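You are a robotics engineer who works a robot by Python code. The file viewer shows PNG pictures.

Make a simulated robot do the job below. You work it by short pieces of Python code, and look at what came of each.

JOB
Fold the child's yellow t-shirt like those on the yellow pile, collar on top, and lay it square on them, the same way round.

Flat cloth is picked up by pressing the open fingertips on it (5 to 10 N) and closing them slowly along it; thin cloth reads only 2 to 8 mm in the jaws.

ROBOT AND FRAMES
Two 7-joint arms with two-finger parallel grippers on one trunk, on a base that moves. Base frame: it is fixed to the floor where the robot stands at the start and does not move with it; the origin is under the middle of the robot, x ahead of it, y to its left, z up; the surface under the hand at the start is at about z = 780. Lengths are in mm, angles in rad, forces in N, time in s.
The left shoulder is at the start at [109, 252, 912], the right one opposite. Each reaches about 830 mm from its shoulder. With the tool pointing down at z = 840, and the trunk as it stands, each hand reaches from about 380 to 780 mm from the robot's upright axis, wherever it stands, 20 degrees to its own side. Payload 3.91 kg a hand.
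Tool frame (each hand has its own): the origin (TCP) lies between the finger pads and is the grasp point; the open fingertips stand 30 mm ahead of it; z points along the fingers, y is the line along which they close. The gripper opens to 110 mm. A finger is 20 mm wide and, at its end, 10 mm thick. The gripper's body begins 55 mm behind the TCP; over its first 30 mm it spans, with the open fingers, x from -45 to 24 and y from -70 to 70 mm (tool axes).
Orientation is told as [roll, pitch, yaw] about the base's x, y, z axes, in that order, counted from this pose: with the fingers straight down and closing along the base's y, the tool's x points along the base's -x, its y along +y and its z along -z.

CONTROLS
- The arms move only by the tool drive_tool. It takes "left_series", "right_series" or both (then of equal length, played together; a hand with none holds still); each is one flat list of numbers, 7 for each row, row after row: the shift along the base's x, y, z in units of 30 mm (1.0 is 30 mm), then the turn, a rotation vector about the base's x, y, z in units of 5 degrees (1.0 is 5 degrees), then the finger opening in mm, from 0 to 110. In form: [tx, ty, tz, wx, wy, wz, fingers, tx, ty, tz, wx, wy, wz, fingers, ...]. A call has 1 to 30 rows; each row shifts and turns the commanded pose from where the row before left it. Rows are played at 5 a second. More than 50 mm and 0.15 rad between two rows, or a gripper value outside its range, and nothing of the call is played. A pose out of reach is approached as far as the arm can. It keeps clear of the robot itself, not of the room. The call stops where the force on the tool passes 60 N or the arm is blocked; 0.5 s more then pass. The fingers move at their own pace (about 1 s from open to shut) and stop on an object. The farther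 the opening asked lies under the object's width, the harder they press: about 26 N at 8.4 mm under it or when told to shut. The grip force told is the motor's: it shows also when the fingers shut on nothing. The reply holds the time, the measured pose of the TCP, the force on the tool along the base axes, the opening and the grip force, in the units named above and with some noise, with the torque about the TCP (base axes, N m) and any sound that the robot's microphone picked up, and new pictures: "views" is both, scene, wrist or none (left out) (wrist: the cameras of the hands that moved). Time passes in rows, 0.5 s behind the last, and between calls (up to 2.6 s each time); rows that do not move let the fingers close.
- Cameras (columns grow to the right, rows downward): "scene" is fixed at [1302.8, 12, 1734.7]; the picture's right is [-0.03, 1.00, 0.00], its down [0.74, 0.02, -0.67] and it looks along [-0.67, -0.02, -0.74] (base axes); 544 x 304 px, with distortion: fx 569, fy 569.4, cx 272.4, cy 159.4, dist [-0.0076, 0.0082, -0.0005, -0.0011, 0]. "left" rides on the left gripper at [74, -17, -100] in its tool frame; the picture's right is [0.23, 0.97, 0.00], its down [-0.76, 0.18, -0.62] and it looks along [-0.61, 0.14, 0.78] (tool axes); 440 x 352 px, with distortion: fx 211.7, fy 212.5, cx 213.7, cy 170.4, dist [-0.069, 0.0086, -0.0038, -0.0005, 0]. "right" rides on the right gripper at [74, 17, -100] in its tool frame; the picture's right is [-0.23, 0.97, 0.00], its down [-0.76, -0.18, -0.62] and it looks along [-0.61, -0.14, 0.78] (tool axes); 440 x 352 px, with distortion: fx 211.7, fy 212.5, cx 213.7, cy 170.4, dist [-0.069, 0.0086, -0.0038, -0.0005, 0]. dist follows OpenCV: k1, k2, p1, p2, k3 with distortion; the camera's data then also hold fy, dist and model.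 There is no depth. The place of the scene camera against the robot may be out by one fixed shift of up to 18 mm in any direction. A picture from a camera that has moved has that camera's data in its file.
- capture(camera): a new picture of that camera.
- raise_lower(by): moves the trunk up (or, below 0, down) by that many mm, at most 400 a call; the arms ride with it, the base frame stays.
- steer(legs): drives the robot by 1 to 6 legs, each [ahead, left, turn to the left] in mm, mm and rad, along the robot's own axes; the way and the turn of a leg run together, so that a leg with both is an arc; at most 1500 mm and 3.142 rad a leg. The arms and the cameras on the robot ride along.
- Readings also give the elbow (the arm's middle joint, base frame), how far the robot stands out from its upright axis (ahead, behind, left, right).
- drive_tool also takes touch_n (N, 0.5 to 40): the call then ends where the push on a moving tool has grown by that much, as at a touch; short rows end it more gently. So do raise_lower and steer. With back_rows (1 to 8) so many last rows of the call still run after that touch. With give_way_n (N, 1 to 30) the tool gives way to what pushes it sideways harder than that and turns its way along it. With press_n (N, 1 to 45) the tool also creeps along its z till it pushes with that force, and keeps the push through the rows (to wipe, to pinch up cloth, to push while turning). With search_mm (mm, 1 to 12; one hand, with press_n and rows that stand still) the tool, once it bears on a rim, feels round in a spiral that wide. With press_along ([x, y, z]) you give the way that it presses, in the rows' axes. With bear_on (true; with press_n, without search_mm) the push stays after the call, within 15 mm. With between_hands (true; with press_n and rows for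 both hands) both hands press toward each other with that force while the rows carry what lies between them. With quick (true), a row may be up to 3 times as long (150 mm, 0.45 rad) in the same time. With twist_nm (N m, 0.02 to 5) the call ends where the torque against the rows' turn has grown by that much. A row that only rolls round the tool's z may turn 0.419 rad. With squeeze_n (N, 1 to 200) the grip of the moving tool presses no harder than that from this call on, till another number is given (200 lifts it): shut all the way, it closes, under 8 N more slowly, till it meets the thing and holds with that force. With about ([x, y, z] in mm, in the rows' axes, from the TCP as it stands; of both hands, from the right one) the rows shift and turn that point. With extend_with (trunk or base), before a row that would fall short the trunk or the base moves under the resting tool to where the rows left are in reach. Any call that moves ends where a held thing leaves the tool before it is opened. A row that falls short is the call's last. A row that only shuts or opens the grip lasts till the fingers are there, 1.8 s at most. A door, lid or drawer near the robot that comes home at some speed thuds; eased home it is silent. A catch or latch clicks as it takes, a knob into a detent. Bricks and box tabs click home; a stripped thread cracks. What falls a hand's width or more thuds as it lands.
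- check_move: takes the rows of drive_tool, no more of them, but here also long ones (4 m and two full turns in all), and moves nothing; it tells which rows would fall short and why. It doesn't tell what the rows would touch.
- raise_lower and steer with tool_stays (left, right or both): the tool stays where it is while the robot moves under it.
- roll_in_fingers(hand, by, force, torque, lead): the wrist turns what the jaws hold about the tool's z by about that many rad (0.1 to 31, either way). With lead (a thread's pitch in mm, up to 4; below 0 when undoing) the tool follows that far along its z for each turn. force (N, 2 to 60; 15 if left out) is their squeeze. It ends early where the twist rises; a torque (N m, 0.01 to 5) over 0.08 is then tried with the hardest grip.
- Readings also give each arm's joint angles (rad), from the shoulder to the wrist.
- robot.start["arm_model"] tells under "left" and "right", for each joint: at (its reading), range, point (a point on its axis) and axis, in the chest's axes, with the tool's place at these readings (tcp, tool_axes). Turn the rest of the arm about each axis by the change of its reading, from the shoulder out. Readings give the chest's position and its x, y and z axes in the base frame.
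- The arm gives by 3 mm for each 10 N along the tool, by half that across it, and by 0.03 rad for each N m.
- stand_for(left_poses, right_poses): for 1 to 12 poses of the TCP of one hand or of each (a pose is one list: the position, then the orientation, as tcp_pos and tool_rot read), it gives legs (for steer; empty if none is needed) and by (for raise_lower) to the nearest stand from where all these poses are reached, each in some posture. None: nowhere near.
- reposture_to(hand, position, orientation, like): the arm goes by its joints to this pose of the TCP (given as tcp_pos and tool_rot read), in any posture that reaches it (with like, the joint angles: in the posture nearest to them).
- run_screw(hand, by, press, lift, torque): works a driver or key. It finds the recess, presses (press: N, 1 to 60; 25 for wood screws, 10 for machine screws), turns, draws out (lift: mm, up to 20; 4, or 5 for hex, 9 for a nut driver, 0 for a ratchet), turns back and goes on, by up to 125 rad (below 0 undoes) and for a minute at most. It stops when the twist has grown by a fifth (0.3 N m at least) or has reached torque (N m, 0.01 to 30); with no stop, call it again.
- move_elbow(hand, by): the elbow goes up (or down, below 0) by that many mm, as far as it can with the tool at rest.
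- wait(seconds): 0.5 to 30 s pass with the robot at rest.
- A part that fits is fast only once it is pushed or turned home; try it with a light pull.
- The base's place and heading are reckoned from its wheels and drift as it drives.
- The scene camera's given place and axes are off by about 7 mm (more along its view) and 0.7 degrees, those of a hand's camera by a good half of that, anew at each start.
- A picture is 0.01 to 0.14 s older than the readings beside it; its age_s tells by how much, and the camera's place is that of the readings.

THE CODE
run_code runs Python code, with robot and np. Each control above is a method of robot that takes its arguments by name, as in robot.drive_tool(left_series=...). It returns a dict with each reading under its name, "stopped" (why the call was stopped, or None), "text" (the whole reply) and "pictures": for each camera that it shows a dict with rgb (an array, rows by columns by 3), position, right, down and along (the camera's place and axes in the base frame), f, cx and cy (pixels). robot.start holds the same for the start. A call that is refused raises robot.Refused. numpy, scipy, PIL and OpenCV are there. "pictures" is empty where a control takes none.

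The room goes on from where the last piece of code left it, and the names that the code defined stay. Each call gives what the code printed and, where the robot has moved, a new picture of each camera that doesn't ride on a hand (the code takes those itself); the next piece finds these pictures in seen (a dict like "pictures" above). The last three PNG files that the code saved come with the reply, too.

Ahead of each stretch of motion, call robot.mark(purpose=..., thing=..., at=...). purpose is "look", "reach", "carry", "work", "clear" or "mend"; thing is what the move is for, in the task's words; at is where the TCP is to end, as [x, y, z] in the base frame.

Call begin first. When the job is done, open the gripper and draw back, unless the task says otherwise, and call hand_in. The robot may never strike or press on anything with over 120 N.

Request:
begin()

```text
The code runs in /workdir/runs/start0.
t: 0.0
left_tcp_pos: [571.1, 174.8, 1063.9]
left_tool_rot: [0.005, 0.002, -0.002]
left_ft_force: [0.0, 0.0, 0.0]
left_moment: [0.0, 0.0, 0.0]
left_gripper_width: 110.2
left_gripper_force: 0.1
left_joint angles: [2.958, 0.379, -1.66, 1.077, -1.072, 2.009, -2.361]
left_elbow: [358.9, 346.9, 1112.1]
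right_tcp_pos: [362.6, -237.9, 1045.0]
right_tool_rot: [0.003, -0.005, -0.002]
right_ft_force: [0.0, 0.0, 0.0]
right_moment: [0.0, 0.0, 0.0]
right_gripper_width: 110.2
right_gripper_force: 0.0
right_joint angles: [0.555, 2.375, 0.908, 1.946, -0.583, 1.719, -2.225]
right_elbow: [166.2, -466.0, 1163.1]
trunk travel left (down, up): [-174.0, 340.0]
robot x, y, heading: [1.0, 1.1, -0.001]
stands out: [620.0, 320.0, 420.0, 540.0]
chest position: [93.2, -0.2, 925.6]
chest axes: [[0.7602, 0.0, -0.6496], [0.0, 1.0, 0.0], [0.6496, 0.0, 0.7602]]
at 0 s; pictures: scene
```

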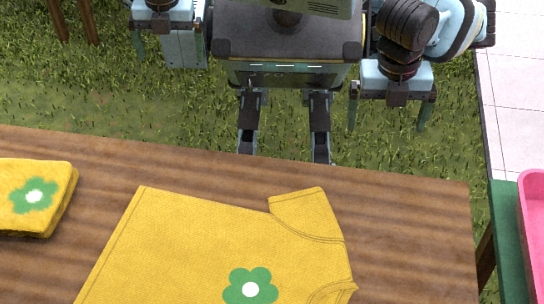

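```python
from PIL import Image
import cv2, json
print(robot.start.keys())
for k,v in robot.start.items():
    if k not in ('pictures',): print(k, v if k!='text' else '')
def save(p,name,s=2):
    im=Image.fromarray(p['rgb']); im=im.resize((im.width*s,im.height*s),Image.LANCZOS); im.save(name)
P={}
for c in ['scene','left','right']:
    r=robot.capture(camera=c)
    p=r['pictures'][c]; P[c]=p
    print(c,{k:v for k,v in p.items() if k!='rgb'})
    save(p,c+'0.png',3 if c=='scene' else 2)
```

```text
dict_keys(['stopped', 'text', 't', 'left_tcp_pos', 'left_tool_rot', 'left_ft_force', 'left_moment', 'left_gripper_width', 'left_gripper_force', 'left_joint angles', 'left_elbow', 'right_tcp_pos', 'right_tool_rot', 'right_ft_force', 'right_moment', 'right_gripper_width', 'right_gripper_force', 'right_joint angles', 'right_elbow', 'trunk travel left (down, up)', 'robot x, y, heading', 'stands out', 'chest position', 'chest axes', 'pictures', 'arm_model'])
stopped None
text 
t 0.0
left_tcp_pos [571.1, 174.8, 1063.9]
left_tool_rot [0.005, 0.002, -0.002]
left_ft_force [0.0, 0.0, 0.0]
left_moment [0.0, 0.0, 0.0]
left_gripper_width 110.2
left_gripper_force 0.1
left_joint angles [2.958, 0.379, -1.66, 1.077, -1.072, 2.009, -2.361]
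left_elbow [358.9, 346.9, 1112.1]
right_tcp_pos [362.6, -237.9, 1045.0]
right_tool_rot [0.003, -0.005, -0.002]
right_ft_force [0.0, 0.0, 0.0]
right_moment [0.0, 0.0, 0.0]
right_gripper_width 110.2
right_gripper_force 0.0
right_joint angles [0.555, 2.375, 0.908, 1.946, -0.583, 1.719, -2.225]
right_elbow [166.2, -466.0, 1163.1]
trunk travel left (down, up) [-174.0, 340.0]
robot x, y, heading [1.0, 1.1, -0.001]
stands out [620.0, 320.0, 420.0, 540.0]
chest position [93.2, -0.2, 925.6]
chest axes [[0.7602, 0.0, -0.6496], [0.0, 1.0, 0.0], [0.6496, 0.0, 0.7602]]
arm_model {'left': {'at': [2.95798, 0.37891, -1.66051, 1.07757, -1.07093, 2.00887, -2.3623], 'range': [[-1.15192, 2.96706], [-0.40143, 2.56563], [-2.56563, 2.56563], [0.03491, 2.51327], [-2.86234, 2.86234], [-2.00713, 2.00713], [-3.00197, 3.00197]], 'point': [[20.0, 182.0, 0.0], [20.0, 252.0, 0.0], [36.9, 288.9, 91.2], [81.1, 347.4, 314.4], [104.7, 307.4, 406.1], [150.1, 173.7, 560.0], [185.7, 174.0, 518.2]], 'axis': [[0.0, -1.0, 0.0], [-0.9832, 0.0, 0.1825], [-0.1696, -0.3699, -0.9134], [0.9732, 0.0832, -0.2144], [-0.2171, 0.6399, -0.7371], [0.533, 0.7103, 0.4597], [-0.6484, -0.0061, 0.7612]], 'slides': [False, False, False, False, False, False, False], 'tcp': [273.3, 174.8, 415.4], 'tool_axes': [[-0.7613, 0.0014, -0.6484], [-0.0029, 1.0, 0.0056], [0.6484, 0.0061, -0.7612]]}, 'right': {'at': [0.55467, 2.37487, 0.90775, 1.94639, -0.58207, 1.71967, -2.22617], 'range': [[-1.15192, 2.96706], [-0.40143, 2.56563], [-2.56563, 2.56563], [0.03491, 2.51327], [-2.86234, 2.86234], [-2.00713, 2.00713], [-3.00197, 3.00197]], 'point': [[20.0, -182.0, 0.0], [20.0, -252.0, 0.0], [-17.9, -321.3, 61.1], [-99.2, -465.8, 227.4], [-72.0, -402.0, 303.3], [2.8, -238.6, 409.7], [38.8, -238.3, 368.1]], 'axis': [[0.0, -1.0, 0.0], [-0.8501, 0.0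, -0.5266], [-0.3793, -0.6937, 0.6123], [-0.8949, 0.4433, -0.0521], [0.358, 0.7825, 0.5094], [-0.6009, 0.6107, -0.5158], [0.6537, 0.004, -0.7568]], 'slides': [False, False, False, False, False, False, False], 'tcp': [127.0, -237.8, 265.9], 'tool_axes': [[-0.7568, 0.0015, -0.6537], [-0.0015, 1.0, 0.0041], [0.6537, 0.004, -0.7568]]}}
scene {'position': array([1302.8,   12. , 1734.7]), 'right': array([-0.031 ,  0.9995,  0.    ]), 'down': array([ 0.7393,  0.0229, -0.6729]), 'along': array([-0.6726, -0.0209, -0.7397]), 'f': 569.0, 'cx': 272.4, 'cy': 159.4, 'fy': 569.4, 'dist': array([-0.0076,  0.0082, -0.0005, -0.0011,  0.    ]), 'model': 'radial', 'age_s': 0.039}
left {'position': array([ 498. ,  157.6, 1164.4]), 'right': array([-0.2264,  0.9741,  0.0062]), 'down': array([0.7621, 0.1732, 0.6239]), 'along': array([ 0.6066,  0.1459, -0.7815]), 'f': 211.7, 'cx': 213.7, 'cy': 170.4, 'fy': 212.5, 'dist': array([-0.069 ,  0.0086, -0.0038, -0.0005,  0.    ]), 'model': 'radial', 'age_s': 0.018}
right {'position': array([ 288.5, -221.3, 1145.1]), 'right': array([0.2281, 0.9736, 0.0054]), 'down': array([ 0.7573, -0.181 ,  0.6275]), 'along': array([ 0.612 , -0.1391, -0.7786]), 'f': 211.7, 'cx': 213.7, 'cy': 170.4, 'fy': 212.5, 'dist': array([-0.069 ,  0.0086, -0.0038, -0.0005,  0.    ]), 'model': 'radial', 'age_s': 0.034}
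at 0 s; pictures: scene0.png, left0.png, right0.png
```

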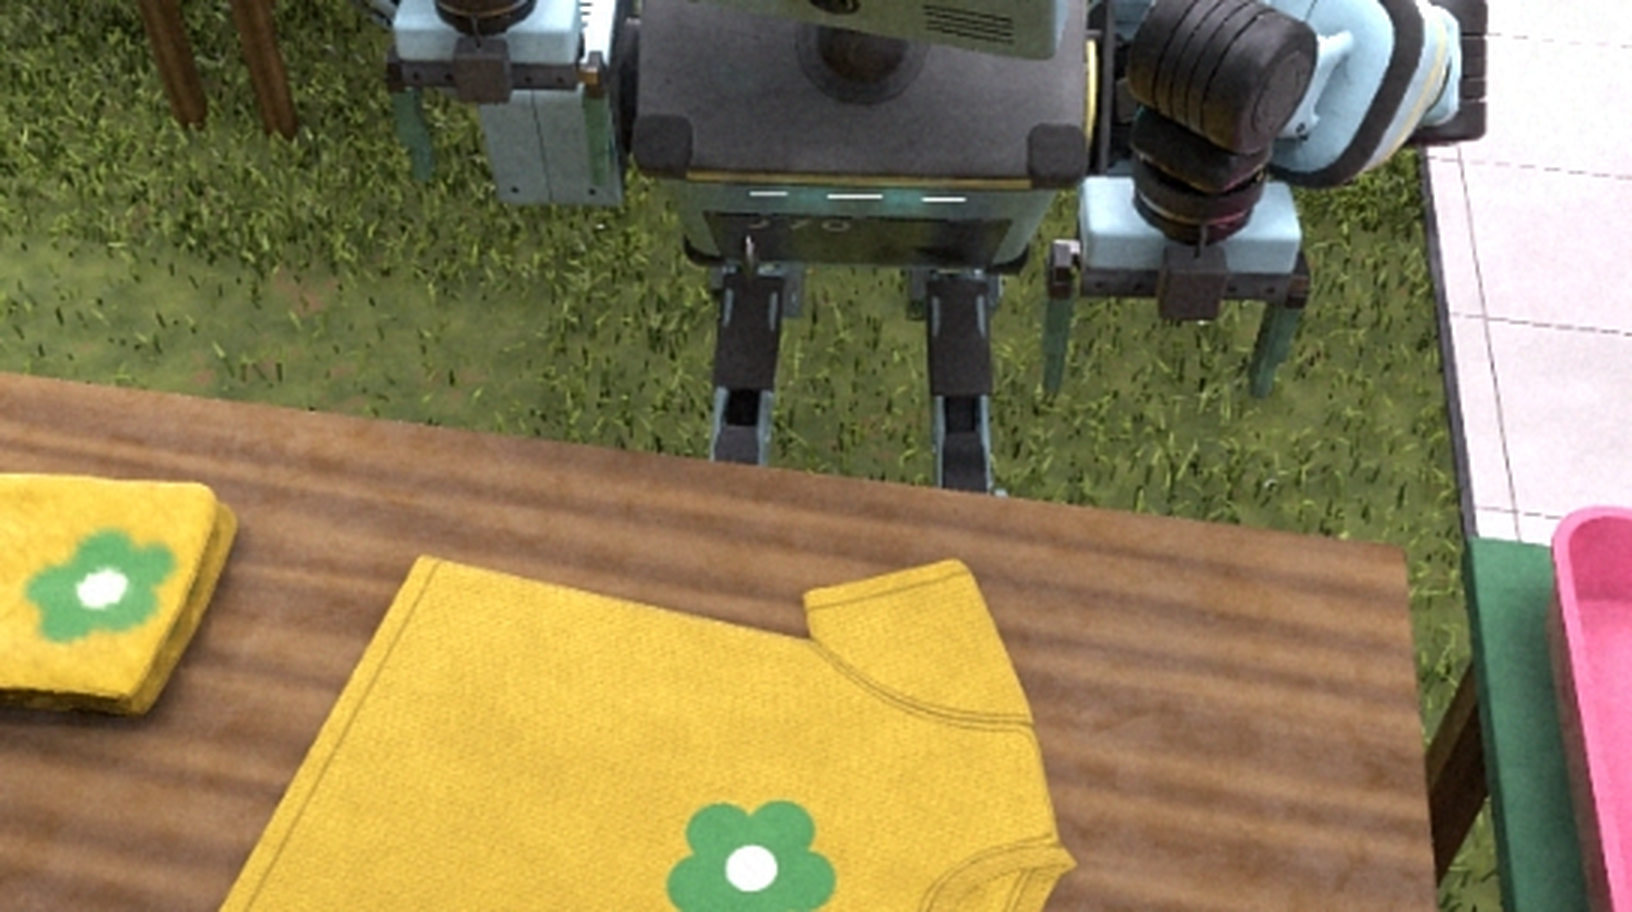

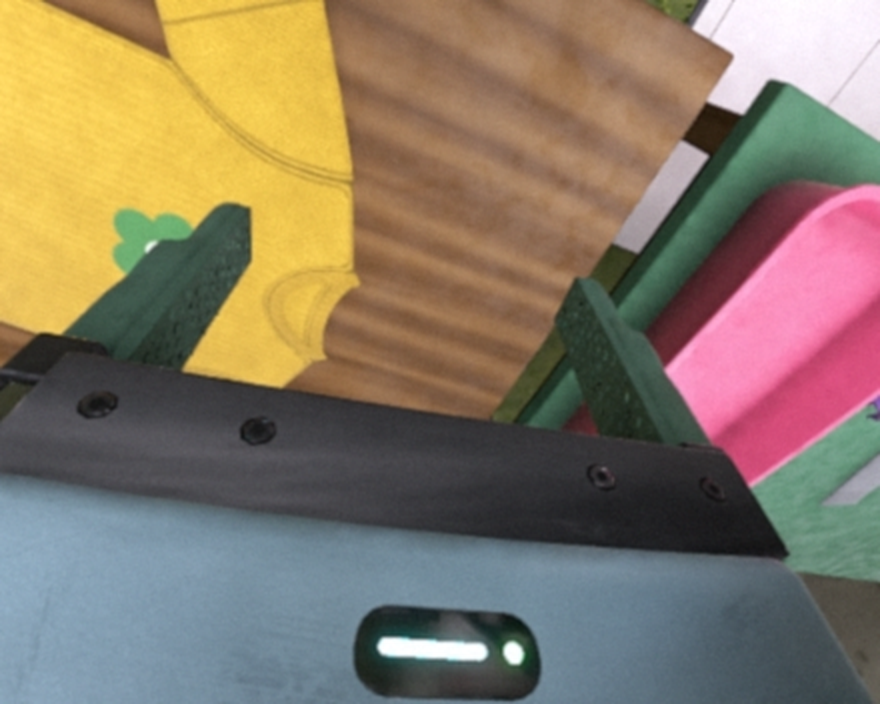

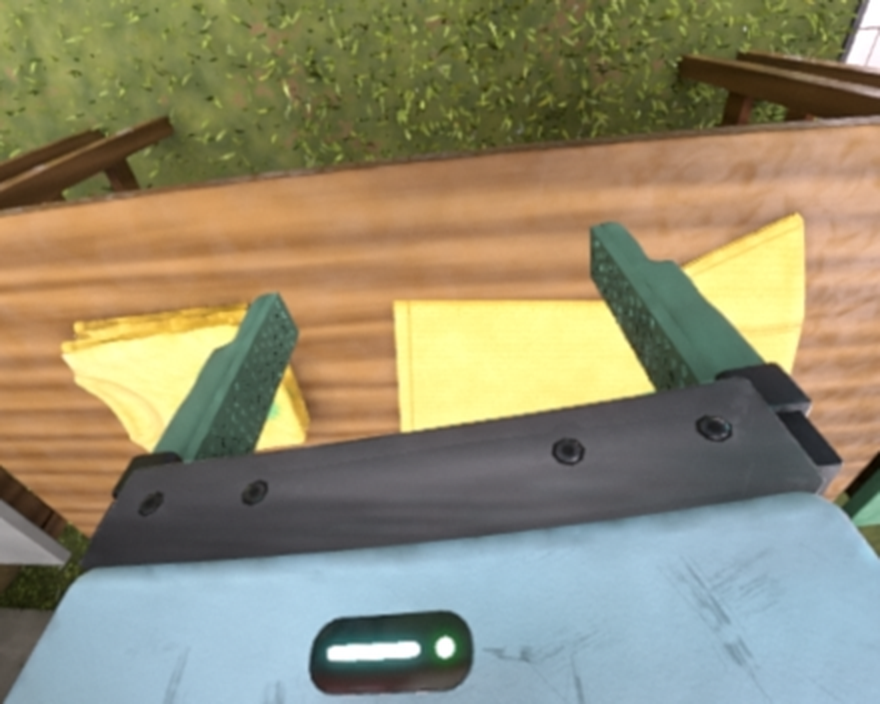

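```python
from PIL import ImageDraw
def proj(p,X):
    X=np.asarray(X,float)
    d=X-p['position']
    z=d@p['along']; x=d@p['right']/z; y=d@p['down']/z
    k1,k2,p1,p2,k3=p['dist']
    r2=x*x+y*y; f=1+k1*r2+k2*r2*r2+k3*r2**3
    xd=x*f+2*p1*x*y+p2*(r2+2*x*x); yd=y*f+p1*(r2+2*y*y)+2*p2*x*y
    u=p['f']*xd+p['cx']; v=p['fy']*yd+p['cy']
    bad=(z<=0)|(r2>3.5)
    return np.where(bad,-1e4,u),np.where(bad,-1e4,v)
def ray(p,u,v):
    K=np.array([[p['f'],0,p['cx']],[0,p['fy'],p['cy']],[0,0,1]])
    n=cv2.undistortPointsIter(np.array([[[u,v]]],float),K,np.array(p['dist']),None,None,(3,100,1e-9))[0,0]
    d=n[0]*p['right']+n[1]*p['down']+p['along']
    return d/np.linalg.norm(d)
def bp(p,u,v,z=780):
    d=ray(p,u,v); return p['position']+d*(z-p['position'][2])/d[2]
def ortho(p,z=780,xr=(300,1000),yr=(-750,450),s=1.0,grid=50,name=None,pts=None):
    # view as seen from the scene camera: columns = +y, rows = +x
    xs=np.arange(xr[0],xr[1],1/s); ys=np.arange(yr[0],yr[1],1/s)
    Y,X=np.meshgrid(ys,xs)
    u,v=proj(p,np.stack([X,Y,np.full_like(X,z)],-1))
    im=cv2.remap(p['rgb'],u.astype(np.float32),v.astype(np.float32),cv2.INTER_CUBIC)
    if name:
        I=Image.fromarray(im); d=ImageDraw.Draw(I,'RGBA')
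        if grid:
            for x in range(int(np.ceil(xr[0]/grid)*grid),xr[1],grid):
                d.line([(0,(x-xr[0])*s),(I.width,(x-xr[0])*s)],fill=(0,0,255,60)); d.text((2,(x-xr[0])*s),str(x),fill=(255,255,255,255))
            for y in range(int(np.ceil(yr[0]/grid)*grid),yr[1],grid):
                d.line([((y-yr[0])*s,0),((y-yr[0])*s,I.height)],fill=(0,0,255,60)); d.text(((y-yr[0])*s+2,2),str(y),fill=(255,255,255,255))
        if pts is not None:
            for q in pts:
                a,b=(q[1]-yr[0])*s,(q[0]-xr[0])*s
                d.ellipse([a-3,b-3,a+3,b+3],outline=(255,0,0,255))
        I.save(name)
    return im
for c in P: ortho(P[c],name=c+'_o.png',s=1.2,xr=(250,1000))
```

```text
at 0 s; pictures: scene_o.png, left_o.png, right_o.png
```

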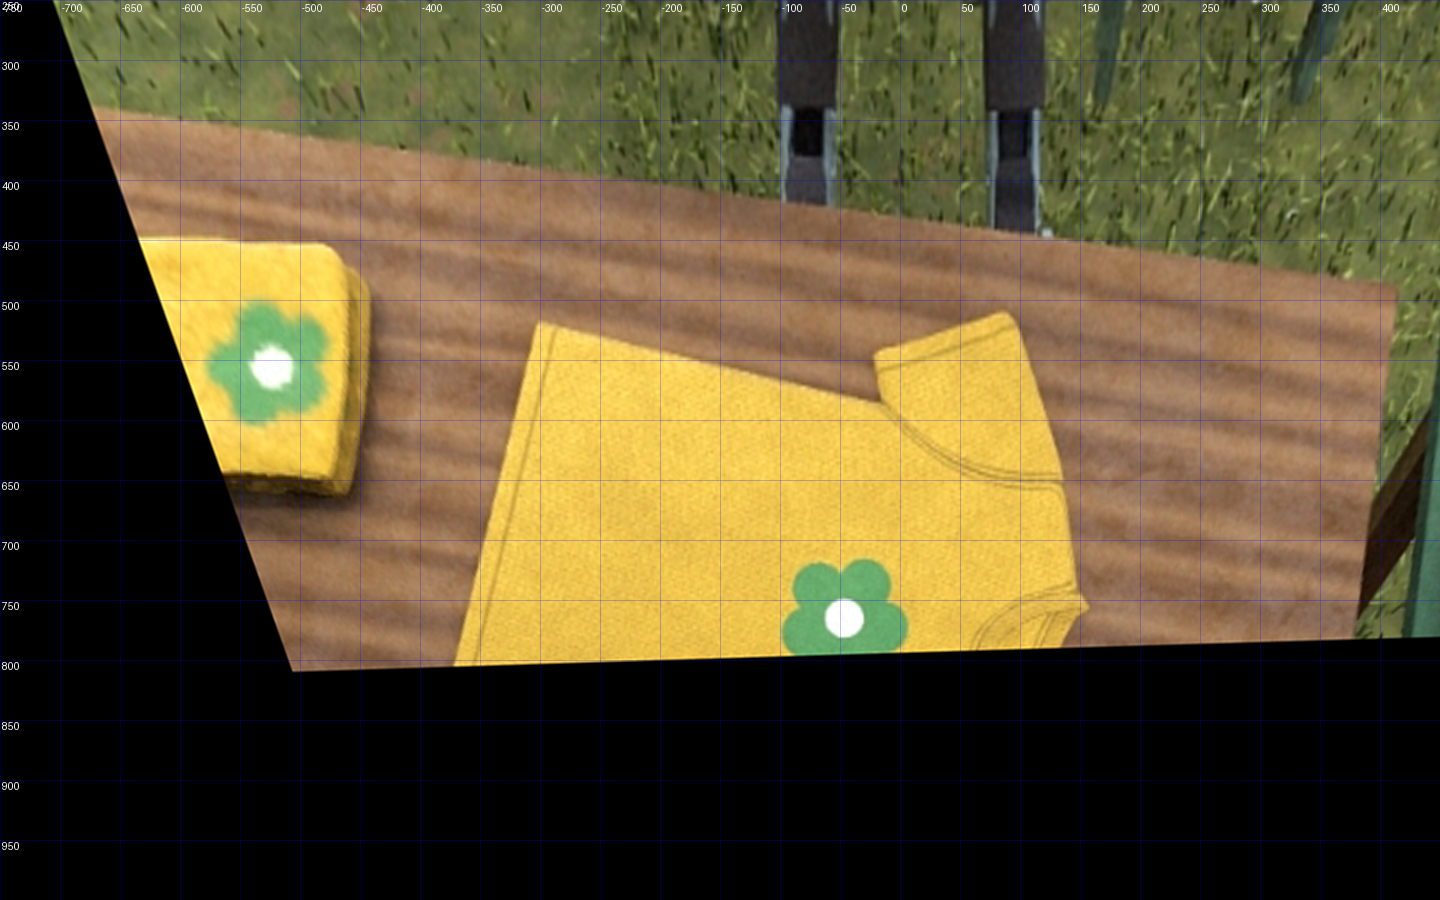

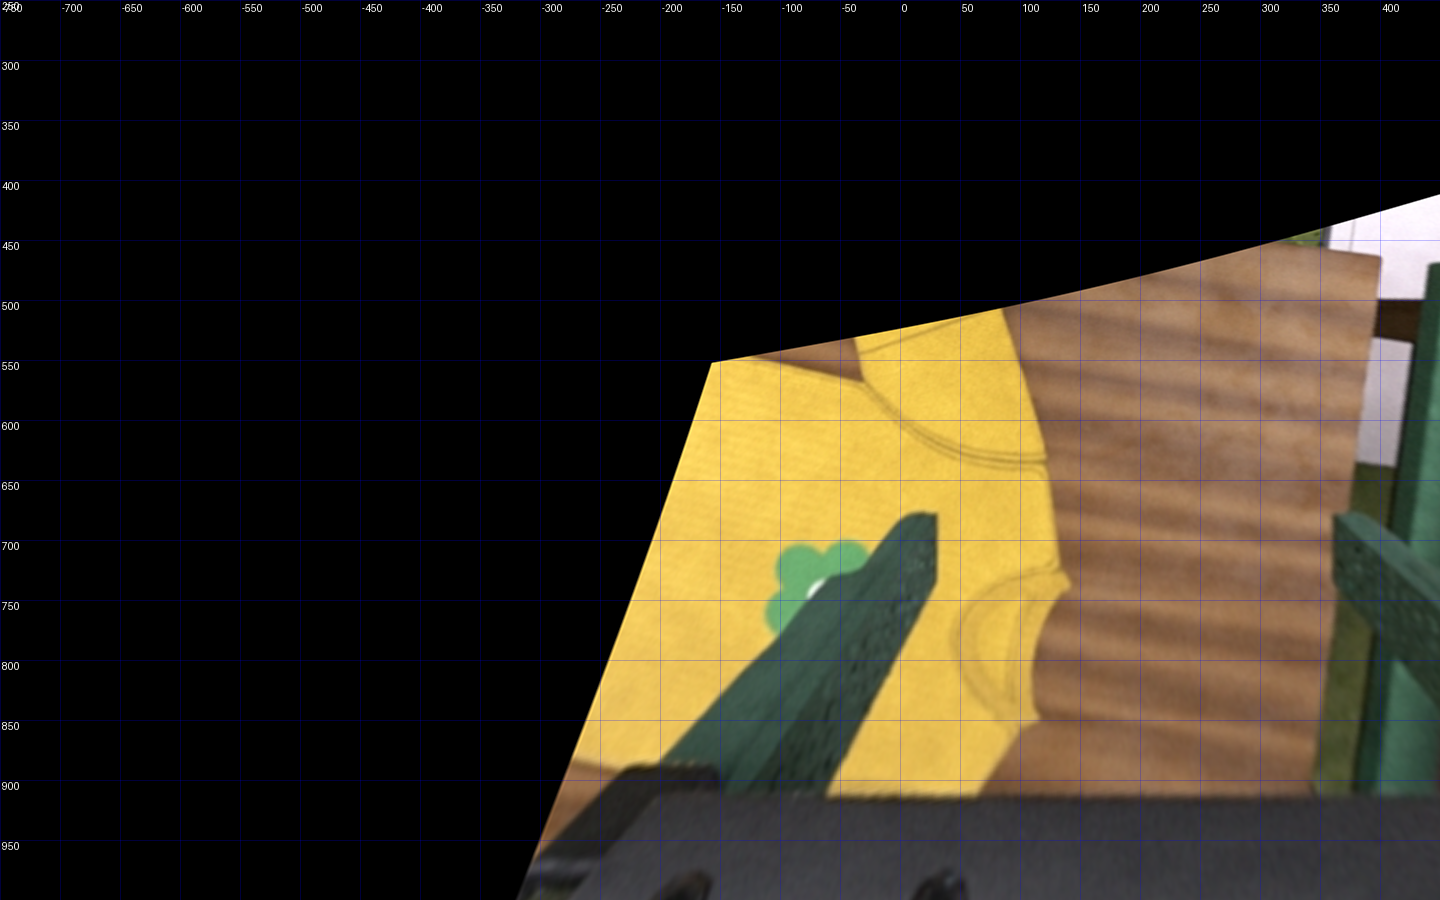

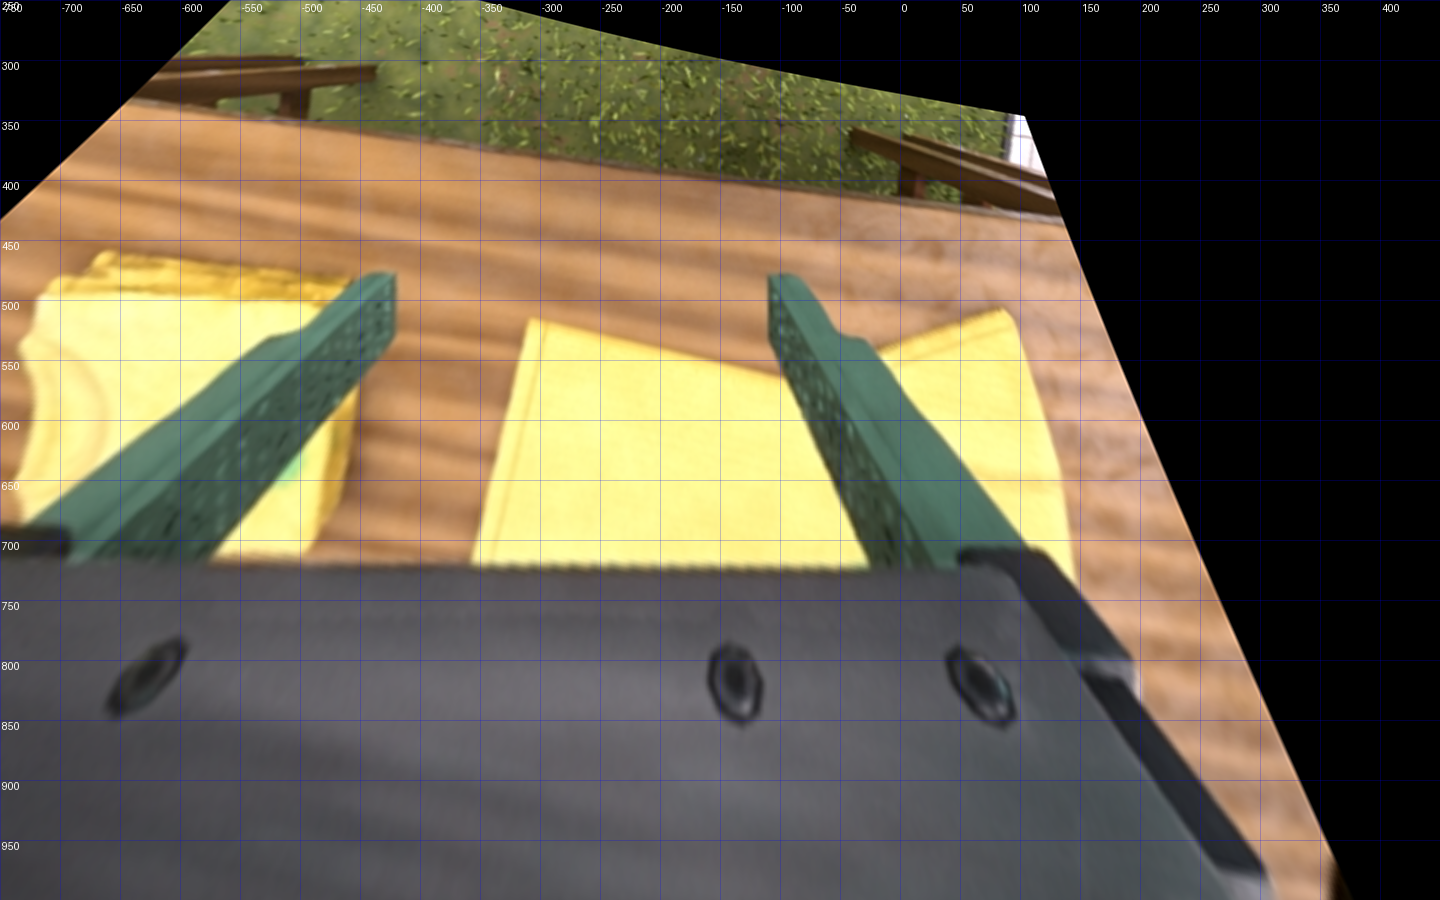

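```python
import time
from scipy.spatial.transform import Rotation as Rot
R0=np.diag([-1.,1,-1])
def Rtool(rpy): return Rot.from_euler('xyz',rpy).as_matrix()@R0
st=robot.start
def avg(c,n=6):
    ps=[robot.capture(camera=c)['pictures'][c] for i in range(n)]
    p=dict(ps[-1]); p['rgb']=np.mean([q['rgb'].astype(float) for q in ps],0).round().astype(np.uint8); return p
for c in P: P[c]=avg(c,4)
def tipcorners(st,h,w=110.2):
    R=Rtool(st[h+'_tool_rot']); t=np.array(st[h+'_tcp_pos'])
    return [t+R@np.array([x,s*(w/2+y),30]) for s in(-1,1) for x in(-10,10) for y in (0,10)]
def crop(p,box,s,name=None,pts=[],step=10):
    u0,v0,u1,v1=box
    I=Image.fromarray(p['rgb']).crop(box).resize(((u1-u0)*s,(v1-v0)*s),Image.BICUBIC); d=ImageDraw.Draw(I,'RGBA')
    for u in range(int(np.ceil(u0/step)*step),u1,step):
        a=(u-u0+.5)*s; d.line([(a,0),(a,8)],fill=(255,0,0,255)); d.text((a-6,9),str(u),fill=(255,255,255,255))
    for v in range(int(np.ceil(v0/step)*step),v1,step):
        a=(v-v0+.5)*s; d.line([(0,a),(8,a)],fill=(255,0,0,255)); d.text((10,a-5),str(v),fill=(255,255,255,255))
    for X in pts:
        u,v=proj(p,X); a=(u-u0+.5)*s; b=(v-v0+.5)*s
        d.ellipse([a-2,b-2,a+2,b+2],fill=(255,0,0,255))
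    if name: I.save(name)
    return I
crop(P['left'],(0,0,400,220),4,'a.png',tipcorners(st,'left'))
crop(P['right'],(10,50,410,270),4,'b.png',tipcorners(st,'right'))
crop(P['scene'],(80,0,480,304),4,'c.png',tipcorners(st,'right')+tipcorners(st,'left'))
```

```text
at 0 s; pictures: a.png, b.png, c.png
```

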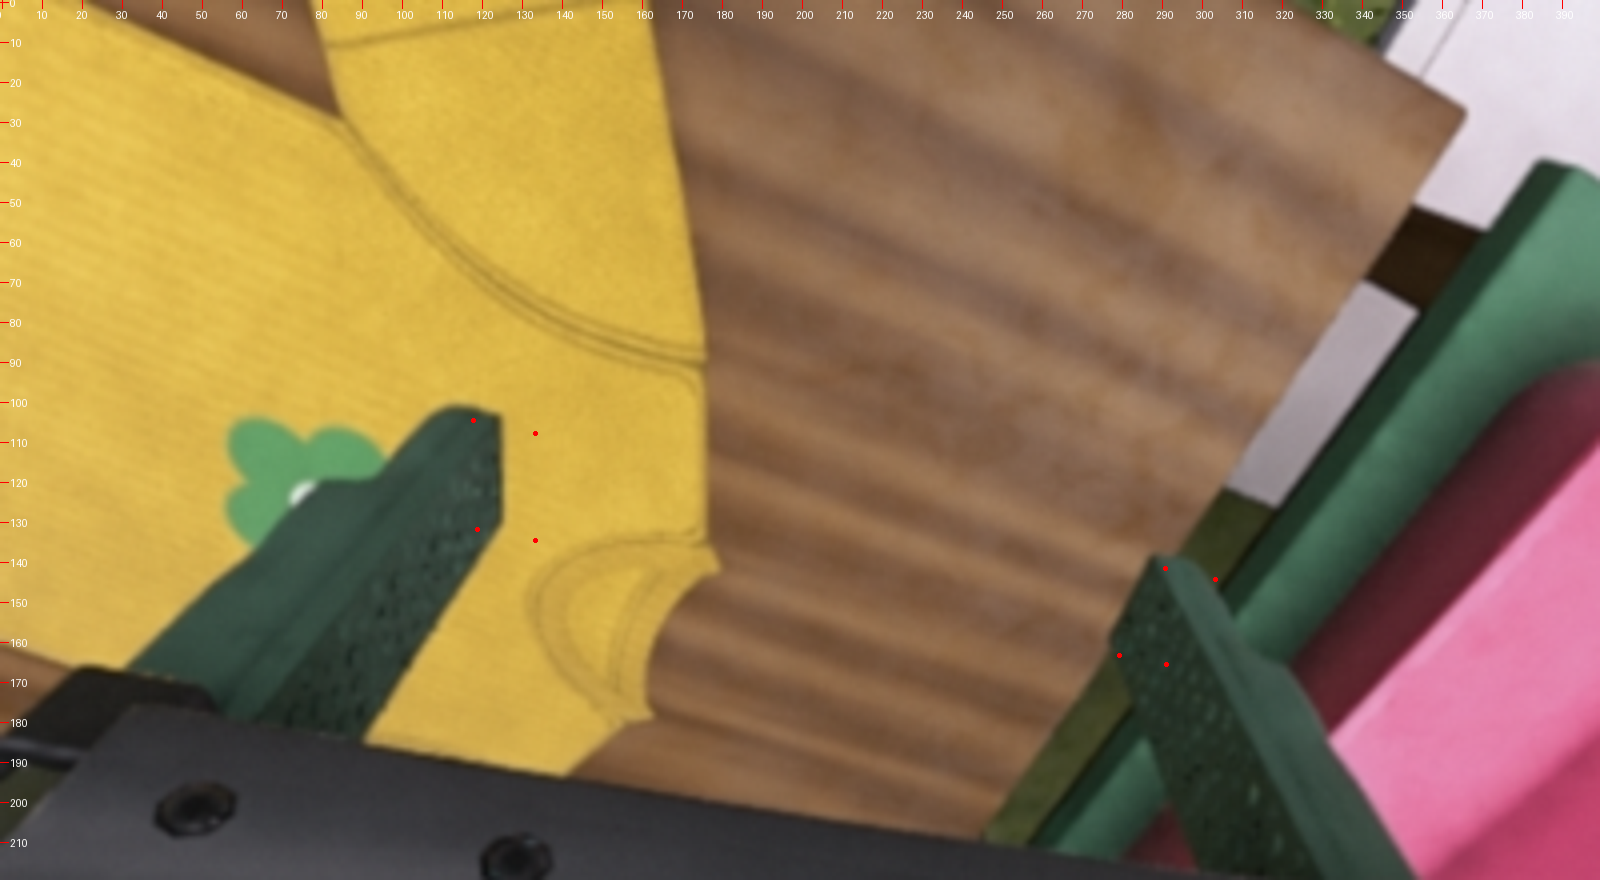

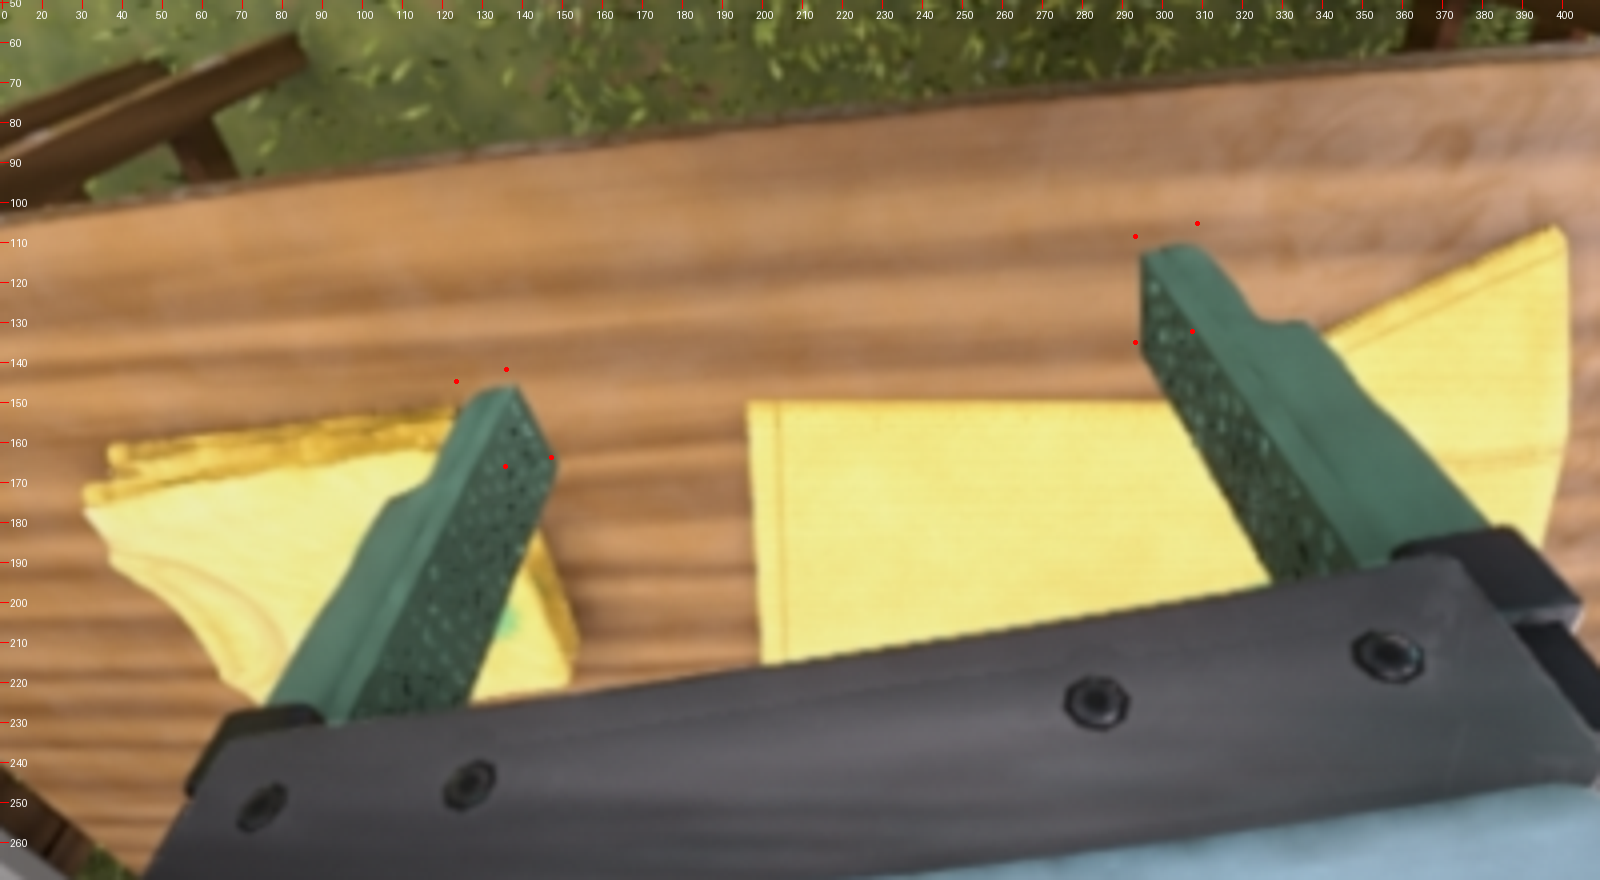

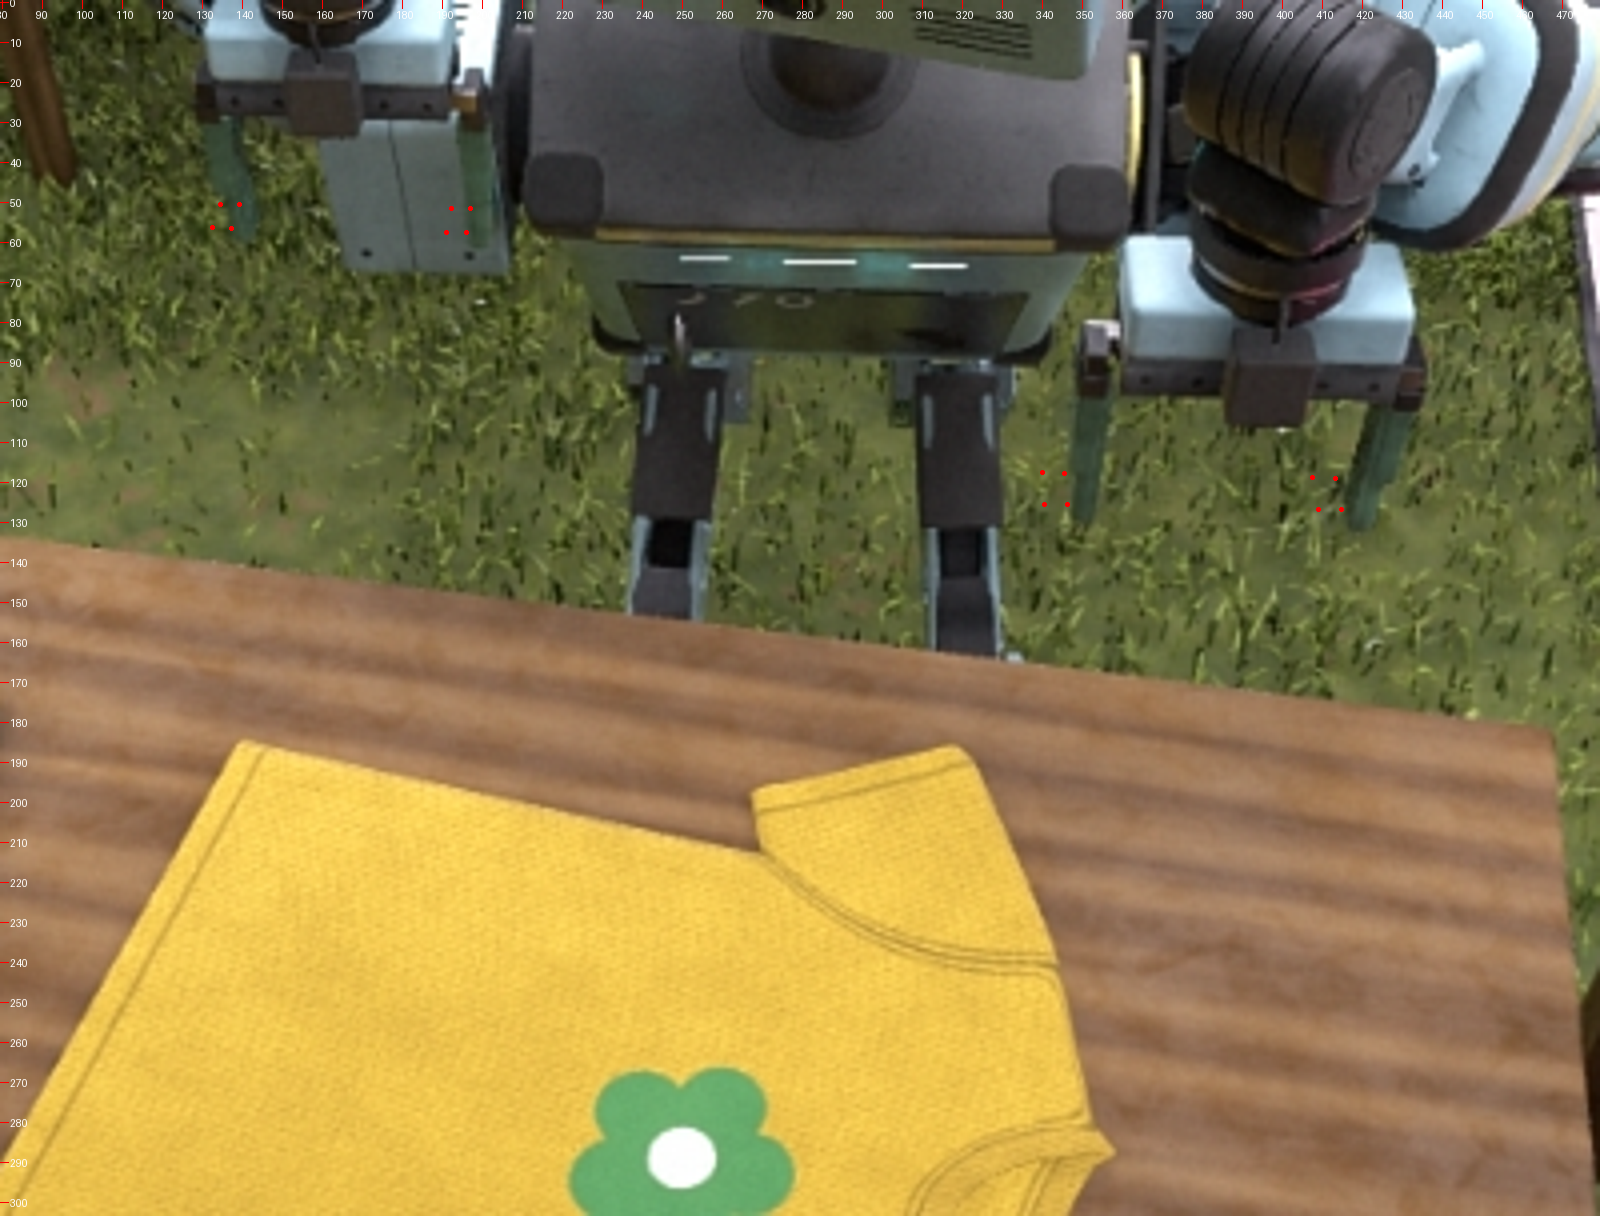

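```python
from scipy.optimize import least_squares
def adj(p,dp,dr):
    q=dict(p); Rr=Rot.from_rotvec(dr).as_matrix()
    q['position']=p['position']+dp
    for k in('right','down','along'): q[k]=Rr@p[k]
    return q
def toolpt(st,h,v): return np.array(st[h+'_tcp_pos'])+Rtool(st[h+'_tool_rot'])@np.array(v,float)
fing={'left':[((10,-55.1,30),(124.8,103)),((-10,-55.1,30),(125,130)),((10,55.1,30),(288,138)),((-10,55.1,30),(276.5,159.5))],
      'right':[((10,-55.1,30),(138.5,145.7)),((-10,-55.1,30),(148.7,166.5)),((10,55.1,30),(294.5,112.5)),((-10,55.1,30),(294.5,138))]}
sf=[('right',(-10,-60,30),(140.5,59.5)),('right',(-10,60,30),(199.5,61)),('left',(-10,-60,30),(350,130)),('left',(-10,60,30),(419.3,132))]
feat={'armpit':{'scene':(269.5,212.5),'left':(85,29.3)},
'shseam':{'scene':(343,241),'left':(176,89.7)},
'collarN':{'scene':(358,287.5),'left':(179.7,142.3)},
'tcorner':{'scene':(467.5,182.3),'left':(366.5,27.5)},
'hemN':{'scene':(139.7,184.3),'right':(196,149.7)},
'sltip':{'scene':(319.5,185.3),'right':(399.5,105.5)},
'notch':{'scene':(249.3,271),'left':(76,109.5)}}
names=list(feat)
def unpack(x):
    C={'scene':adj(P['scene'],x[0:3],x[3:6]),'left':adj(P['left'],x[6:9],x[9:12]),'right':adj(P['right'],x[12:15],x[15:18])}
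    off={'left':x[18:21],'right':x[21:24]}
    return C,off,x[24]
def res(x):
    C,off,z=unpack(x); r=[]
    for h in fing:
        for v,uv in fing[h]: r+=list((np.array(proj(C[h],toolpt(st,h,v)))-uv)/1.2)
    for h,v,uv in sf: r+=list((np.array(proj(C['scene'],toolpt(st,h,v)+off[h]))-uv)/0.8)
    for i,n in enumerate(names):
        X=np.array([x[25+2*i],x[26+2*i],z])
        for c,uv in feat[n].items(): r+=list((np.array(proj(C[c],X-(off[c] if c in off else 0)))-uv)/0.7)
    r+=list(x[0:3]/9)+list(x[3:6]/0.01)+list(x[6:9]/2.5)+list(x[9:12]/0.007)+list(x[12:15]/2.5)+list(x[15:18]/0.007)+list(x[18:24]/2.5)+[(z-781)/6]
    return np.array(r)
x0=np.r_[np.zeros(24),781,np.concatenate([bp(P['scene'],*feat[n]['scene'])[:2] for n in names])]
s=least_squares(res,x0,x_scale='jac'); x=s.x
np.set_printoptions(precision=3,suppress=True,linewidth=150)
print(x[:25].reshape(-1)); print(s.fun.round(1))
for i,n in enumerate(names): print(n,x[25+2*i:27+2*i])
C,off,zt=unpack(x)
cal={'scene':(x[0:3].copy(),x[3:6].copy())}
for h,i in(('left',6),('right',12)):
    R=Rtool(st[h+'_tool_rot']); cal[h]=(R.T@x[i:i+3],R.T@x[i+3:i+6])
def fix(p,c,r=None):
    if c=='scene': return adj(p,*cal[c])
    R=Rtool(r[c+'_tool_rot']); return adj(p,R@cal[c][0],R@cal[c][1])
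for c in P: ortho(C[c],z=zt,name=c+'_o.png',s=1.4,xr=(350,1000),yr=(-800,250))
```

```text
[ -3.478  -7.071  -4.874   0.005   0.008   0.009   2.702   4.421  -2.198   0.002  -0.005  -0.001  -1.729   0.168  -0.524  -0.007   0.005   0.002
   1.518   0.558   1.957  -1.25   -0.012  -1.53  780.705]
[ 0.3 -0.4  0.7  0.4 -0.1 -0.5 -0.1  0.5 -0.4 -0.8  0.4 -0.1  0.2  0.1  0.1  0.8  0.1 -0.1 -0.5 -0.  -0.1  0.2 -0.4  0.2  0.4  0.1 -0.3 -0.   0.8
 -0.4 -0.7  0.2 -0.3  0.5  0.4 -0.5 -0.2 -0.9  0.   0.5  0.3 -0.4 -0.2  0.5  0.1  0.9 -0.3 -0.7 -0.2 -0.2  0.2  0.1 -0.4 -0.8 -0.5  0.5  0.8  0.9
  1.1  1.8 -0.9  0.3 -0.7 -0.2 -0.7  0.1 -0.2 -0.9  0.7  0.3  0.6  0.2  0.8 -0.5 -0.  -0.6 -0. ]
armpit [573.83  -24.744]
shseam [638.335 126.441]
collarN [744.256 148.512]
tcorner [470.333 406.182]
hemN [ 508.079 -310.946]
sltip [496.591  80.677]
notch [715.996 -58.31 ]
at 0 s; pictures: scene_o.png, left_o.png, right_o.png
```

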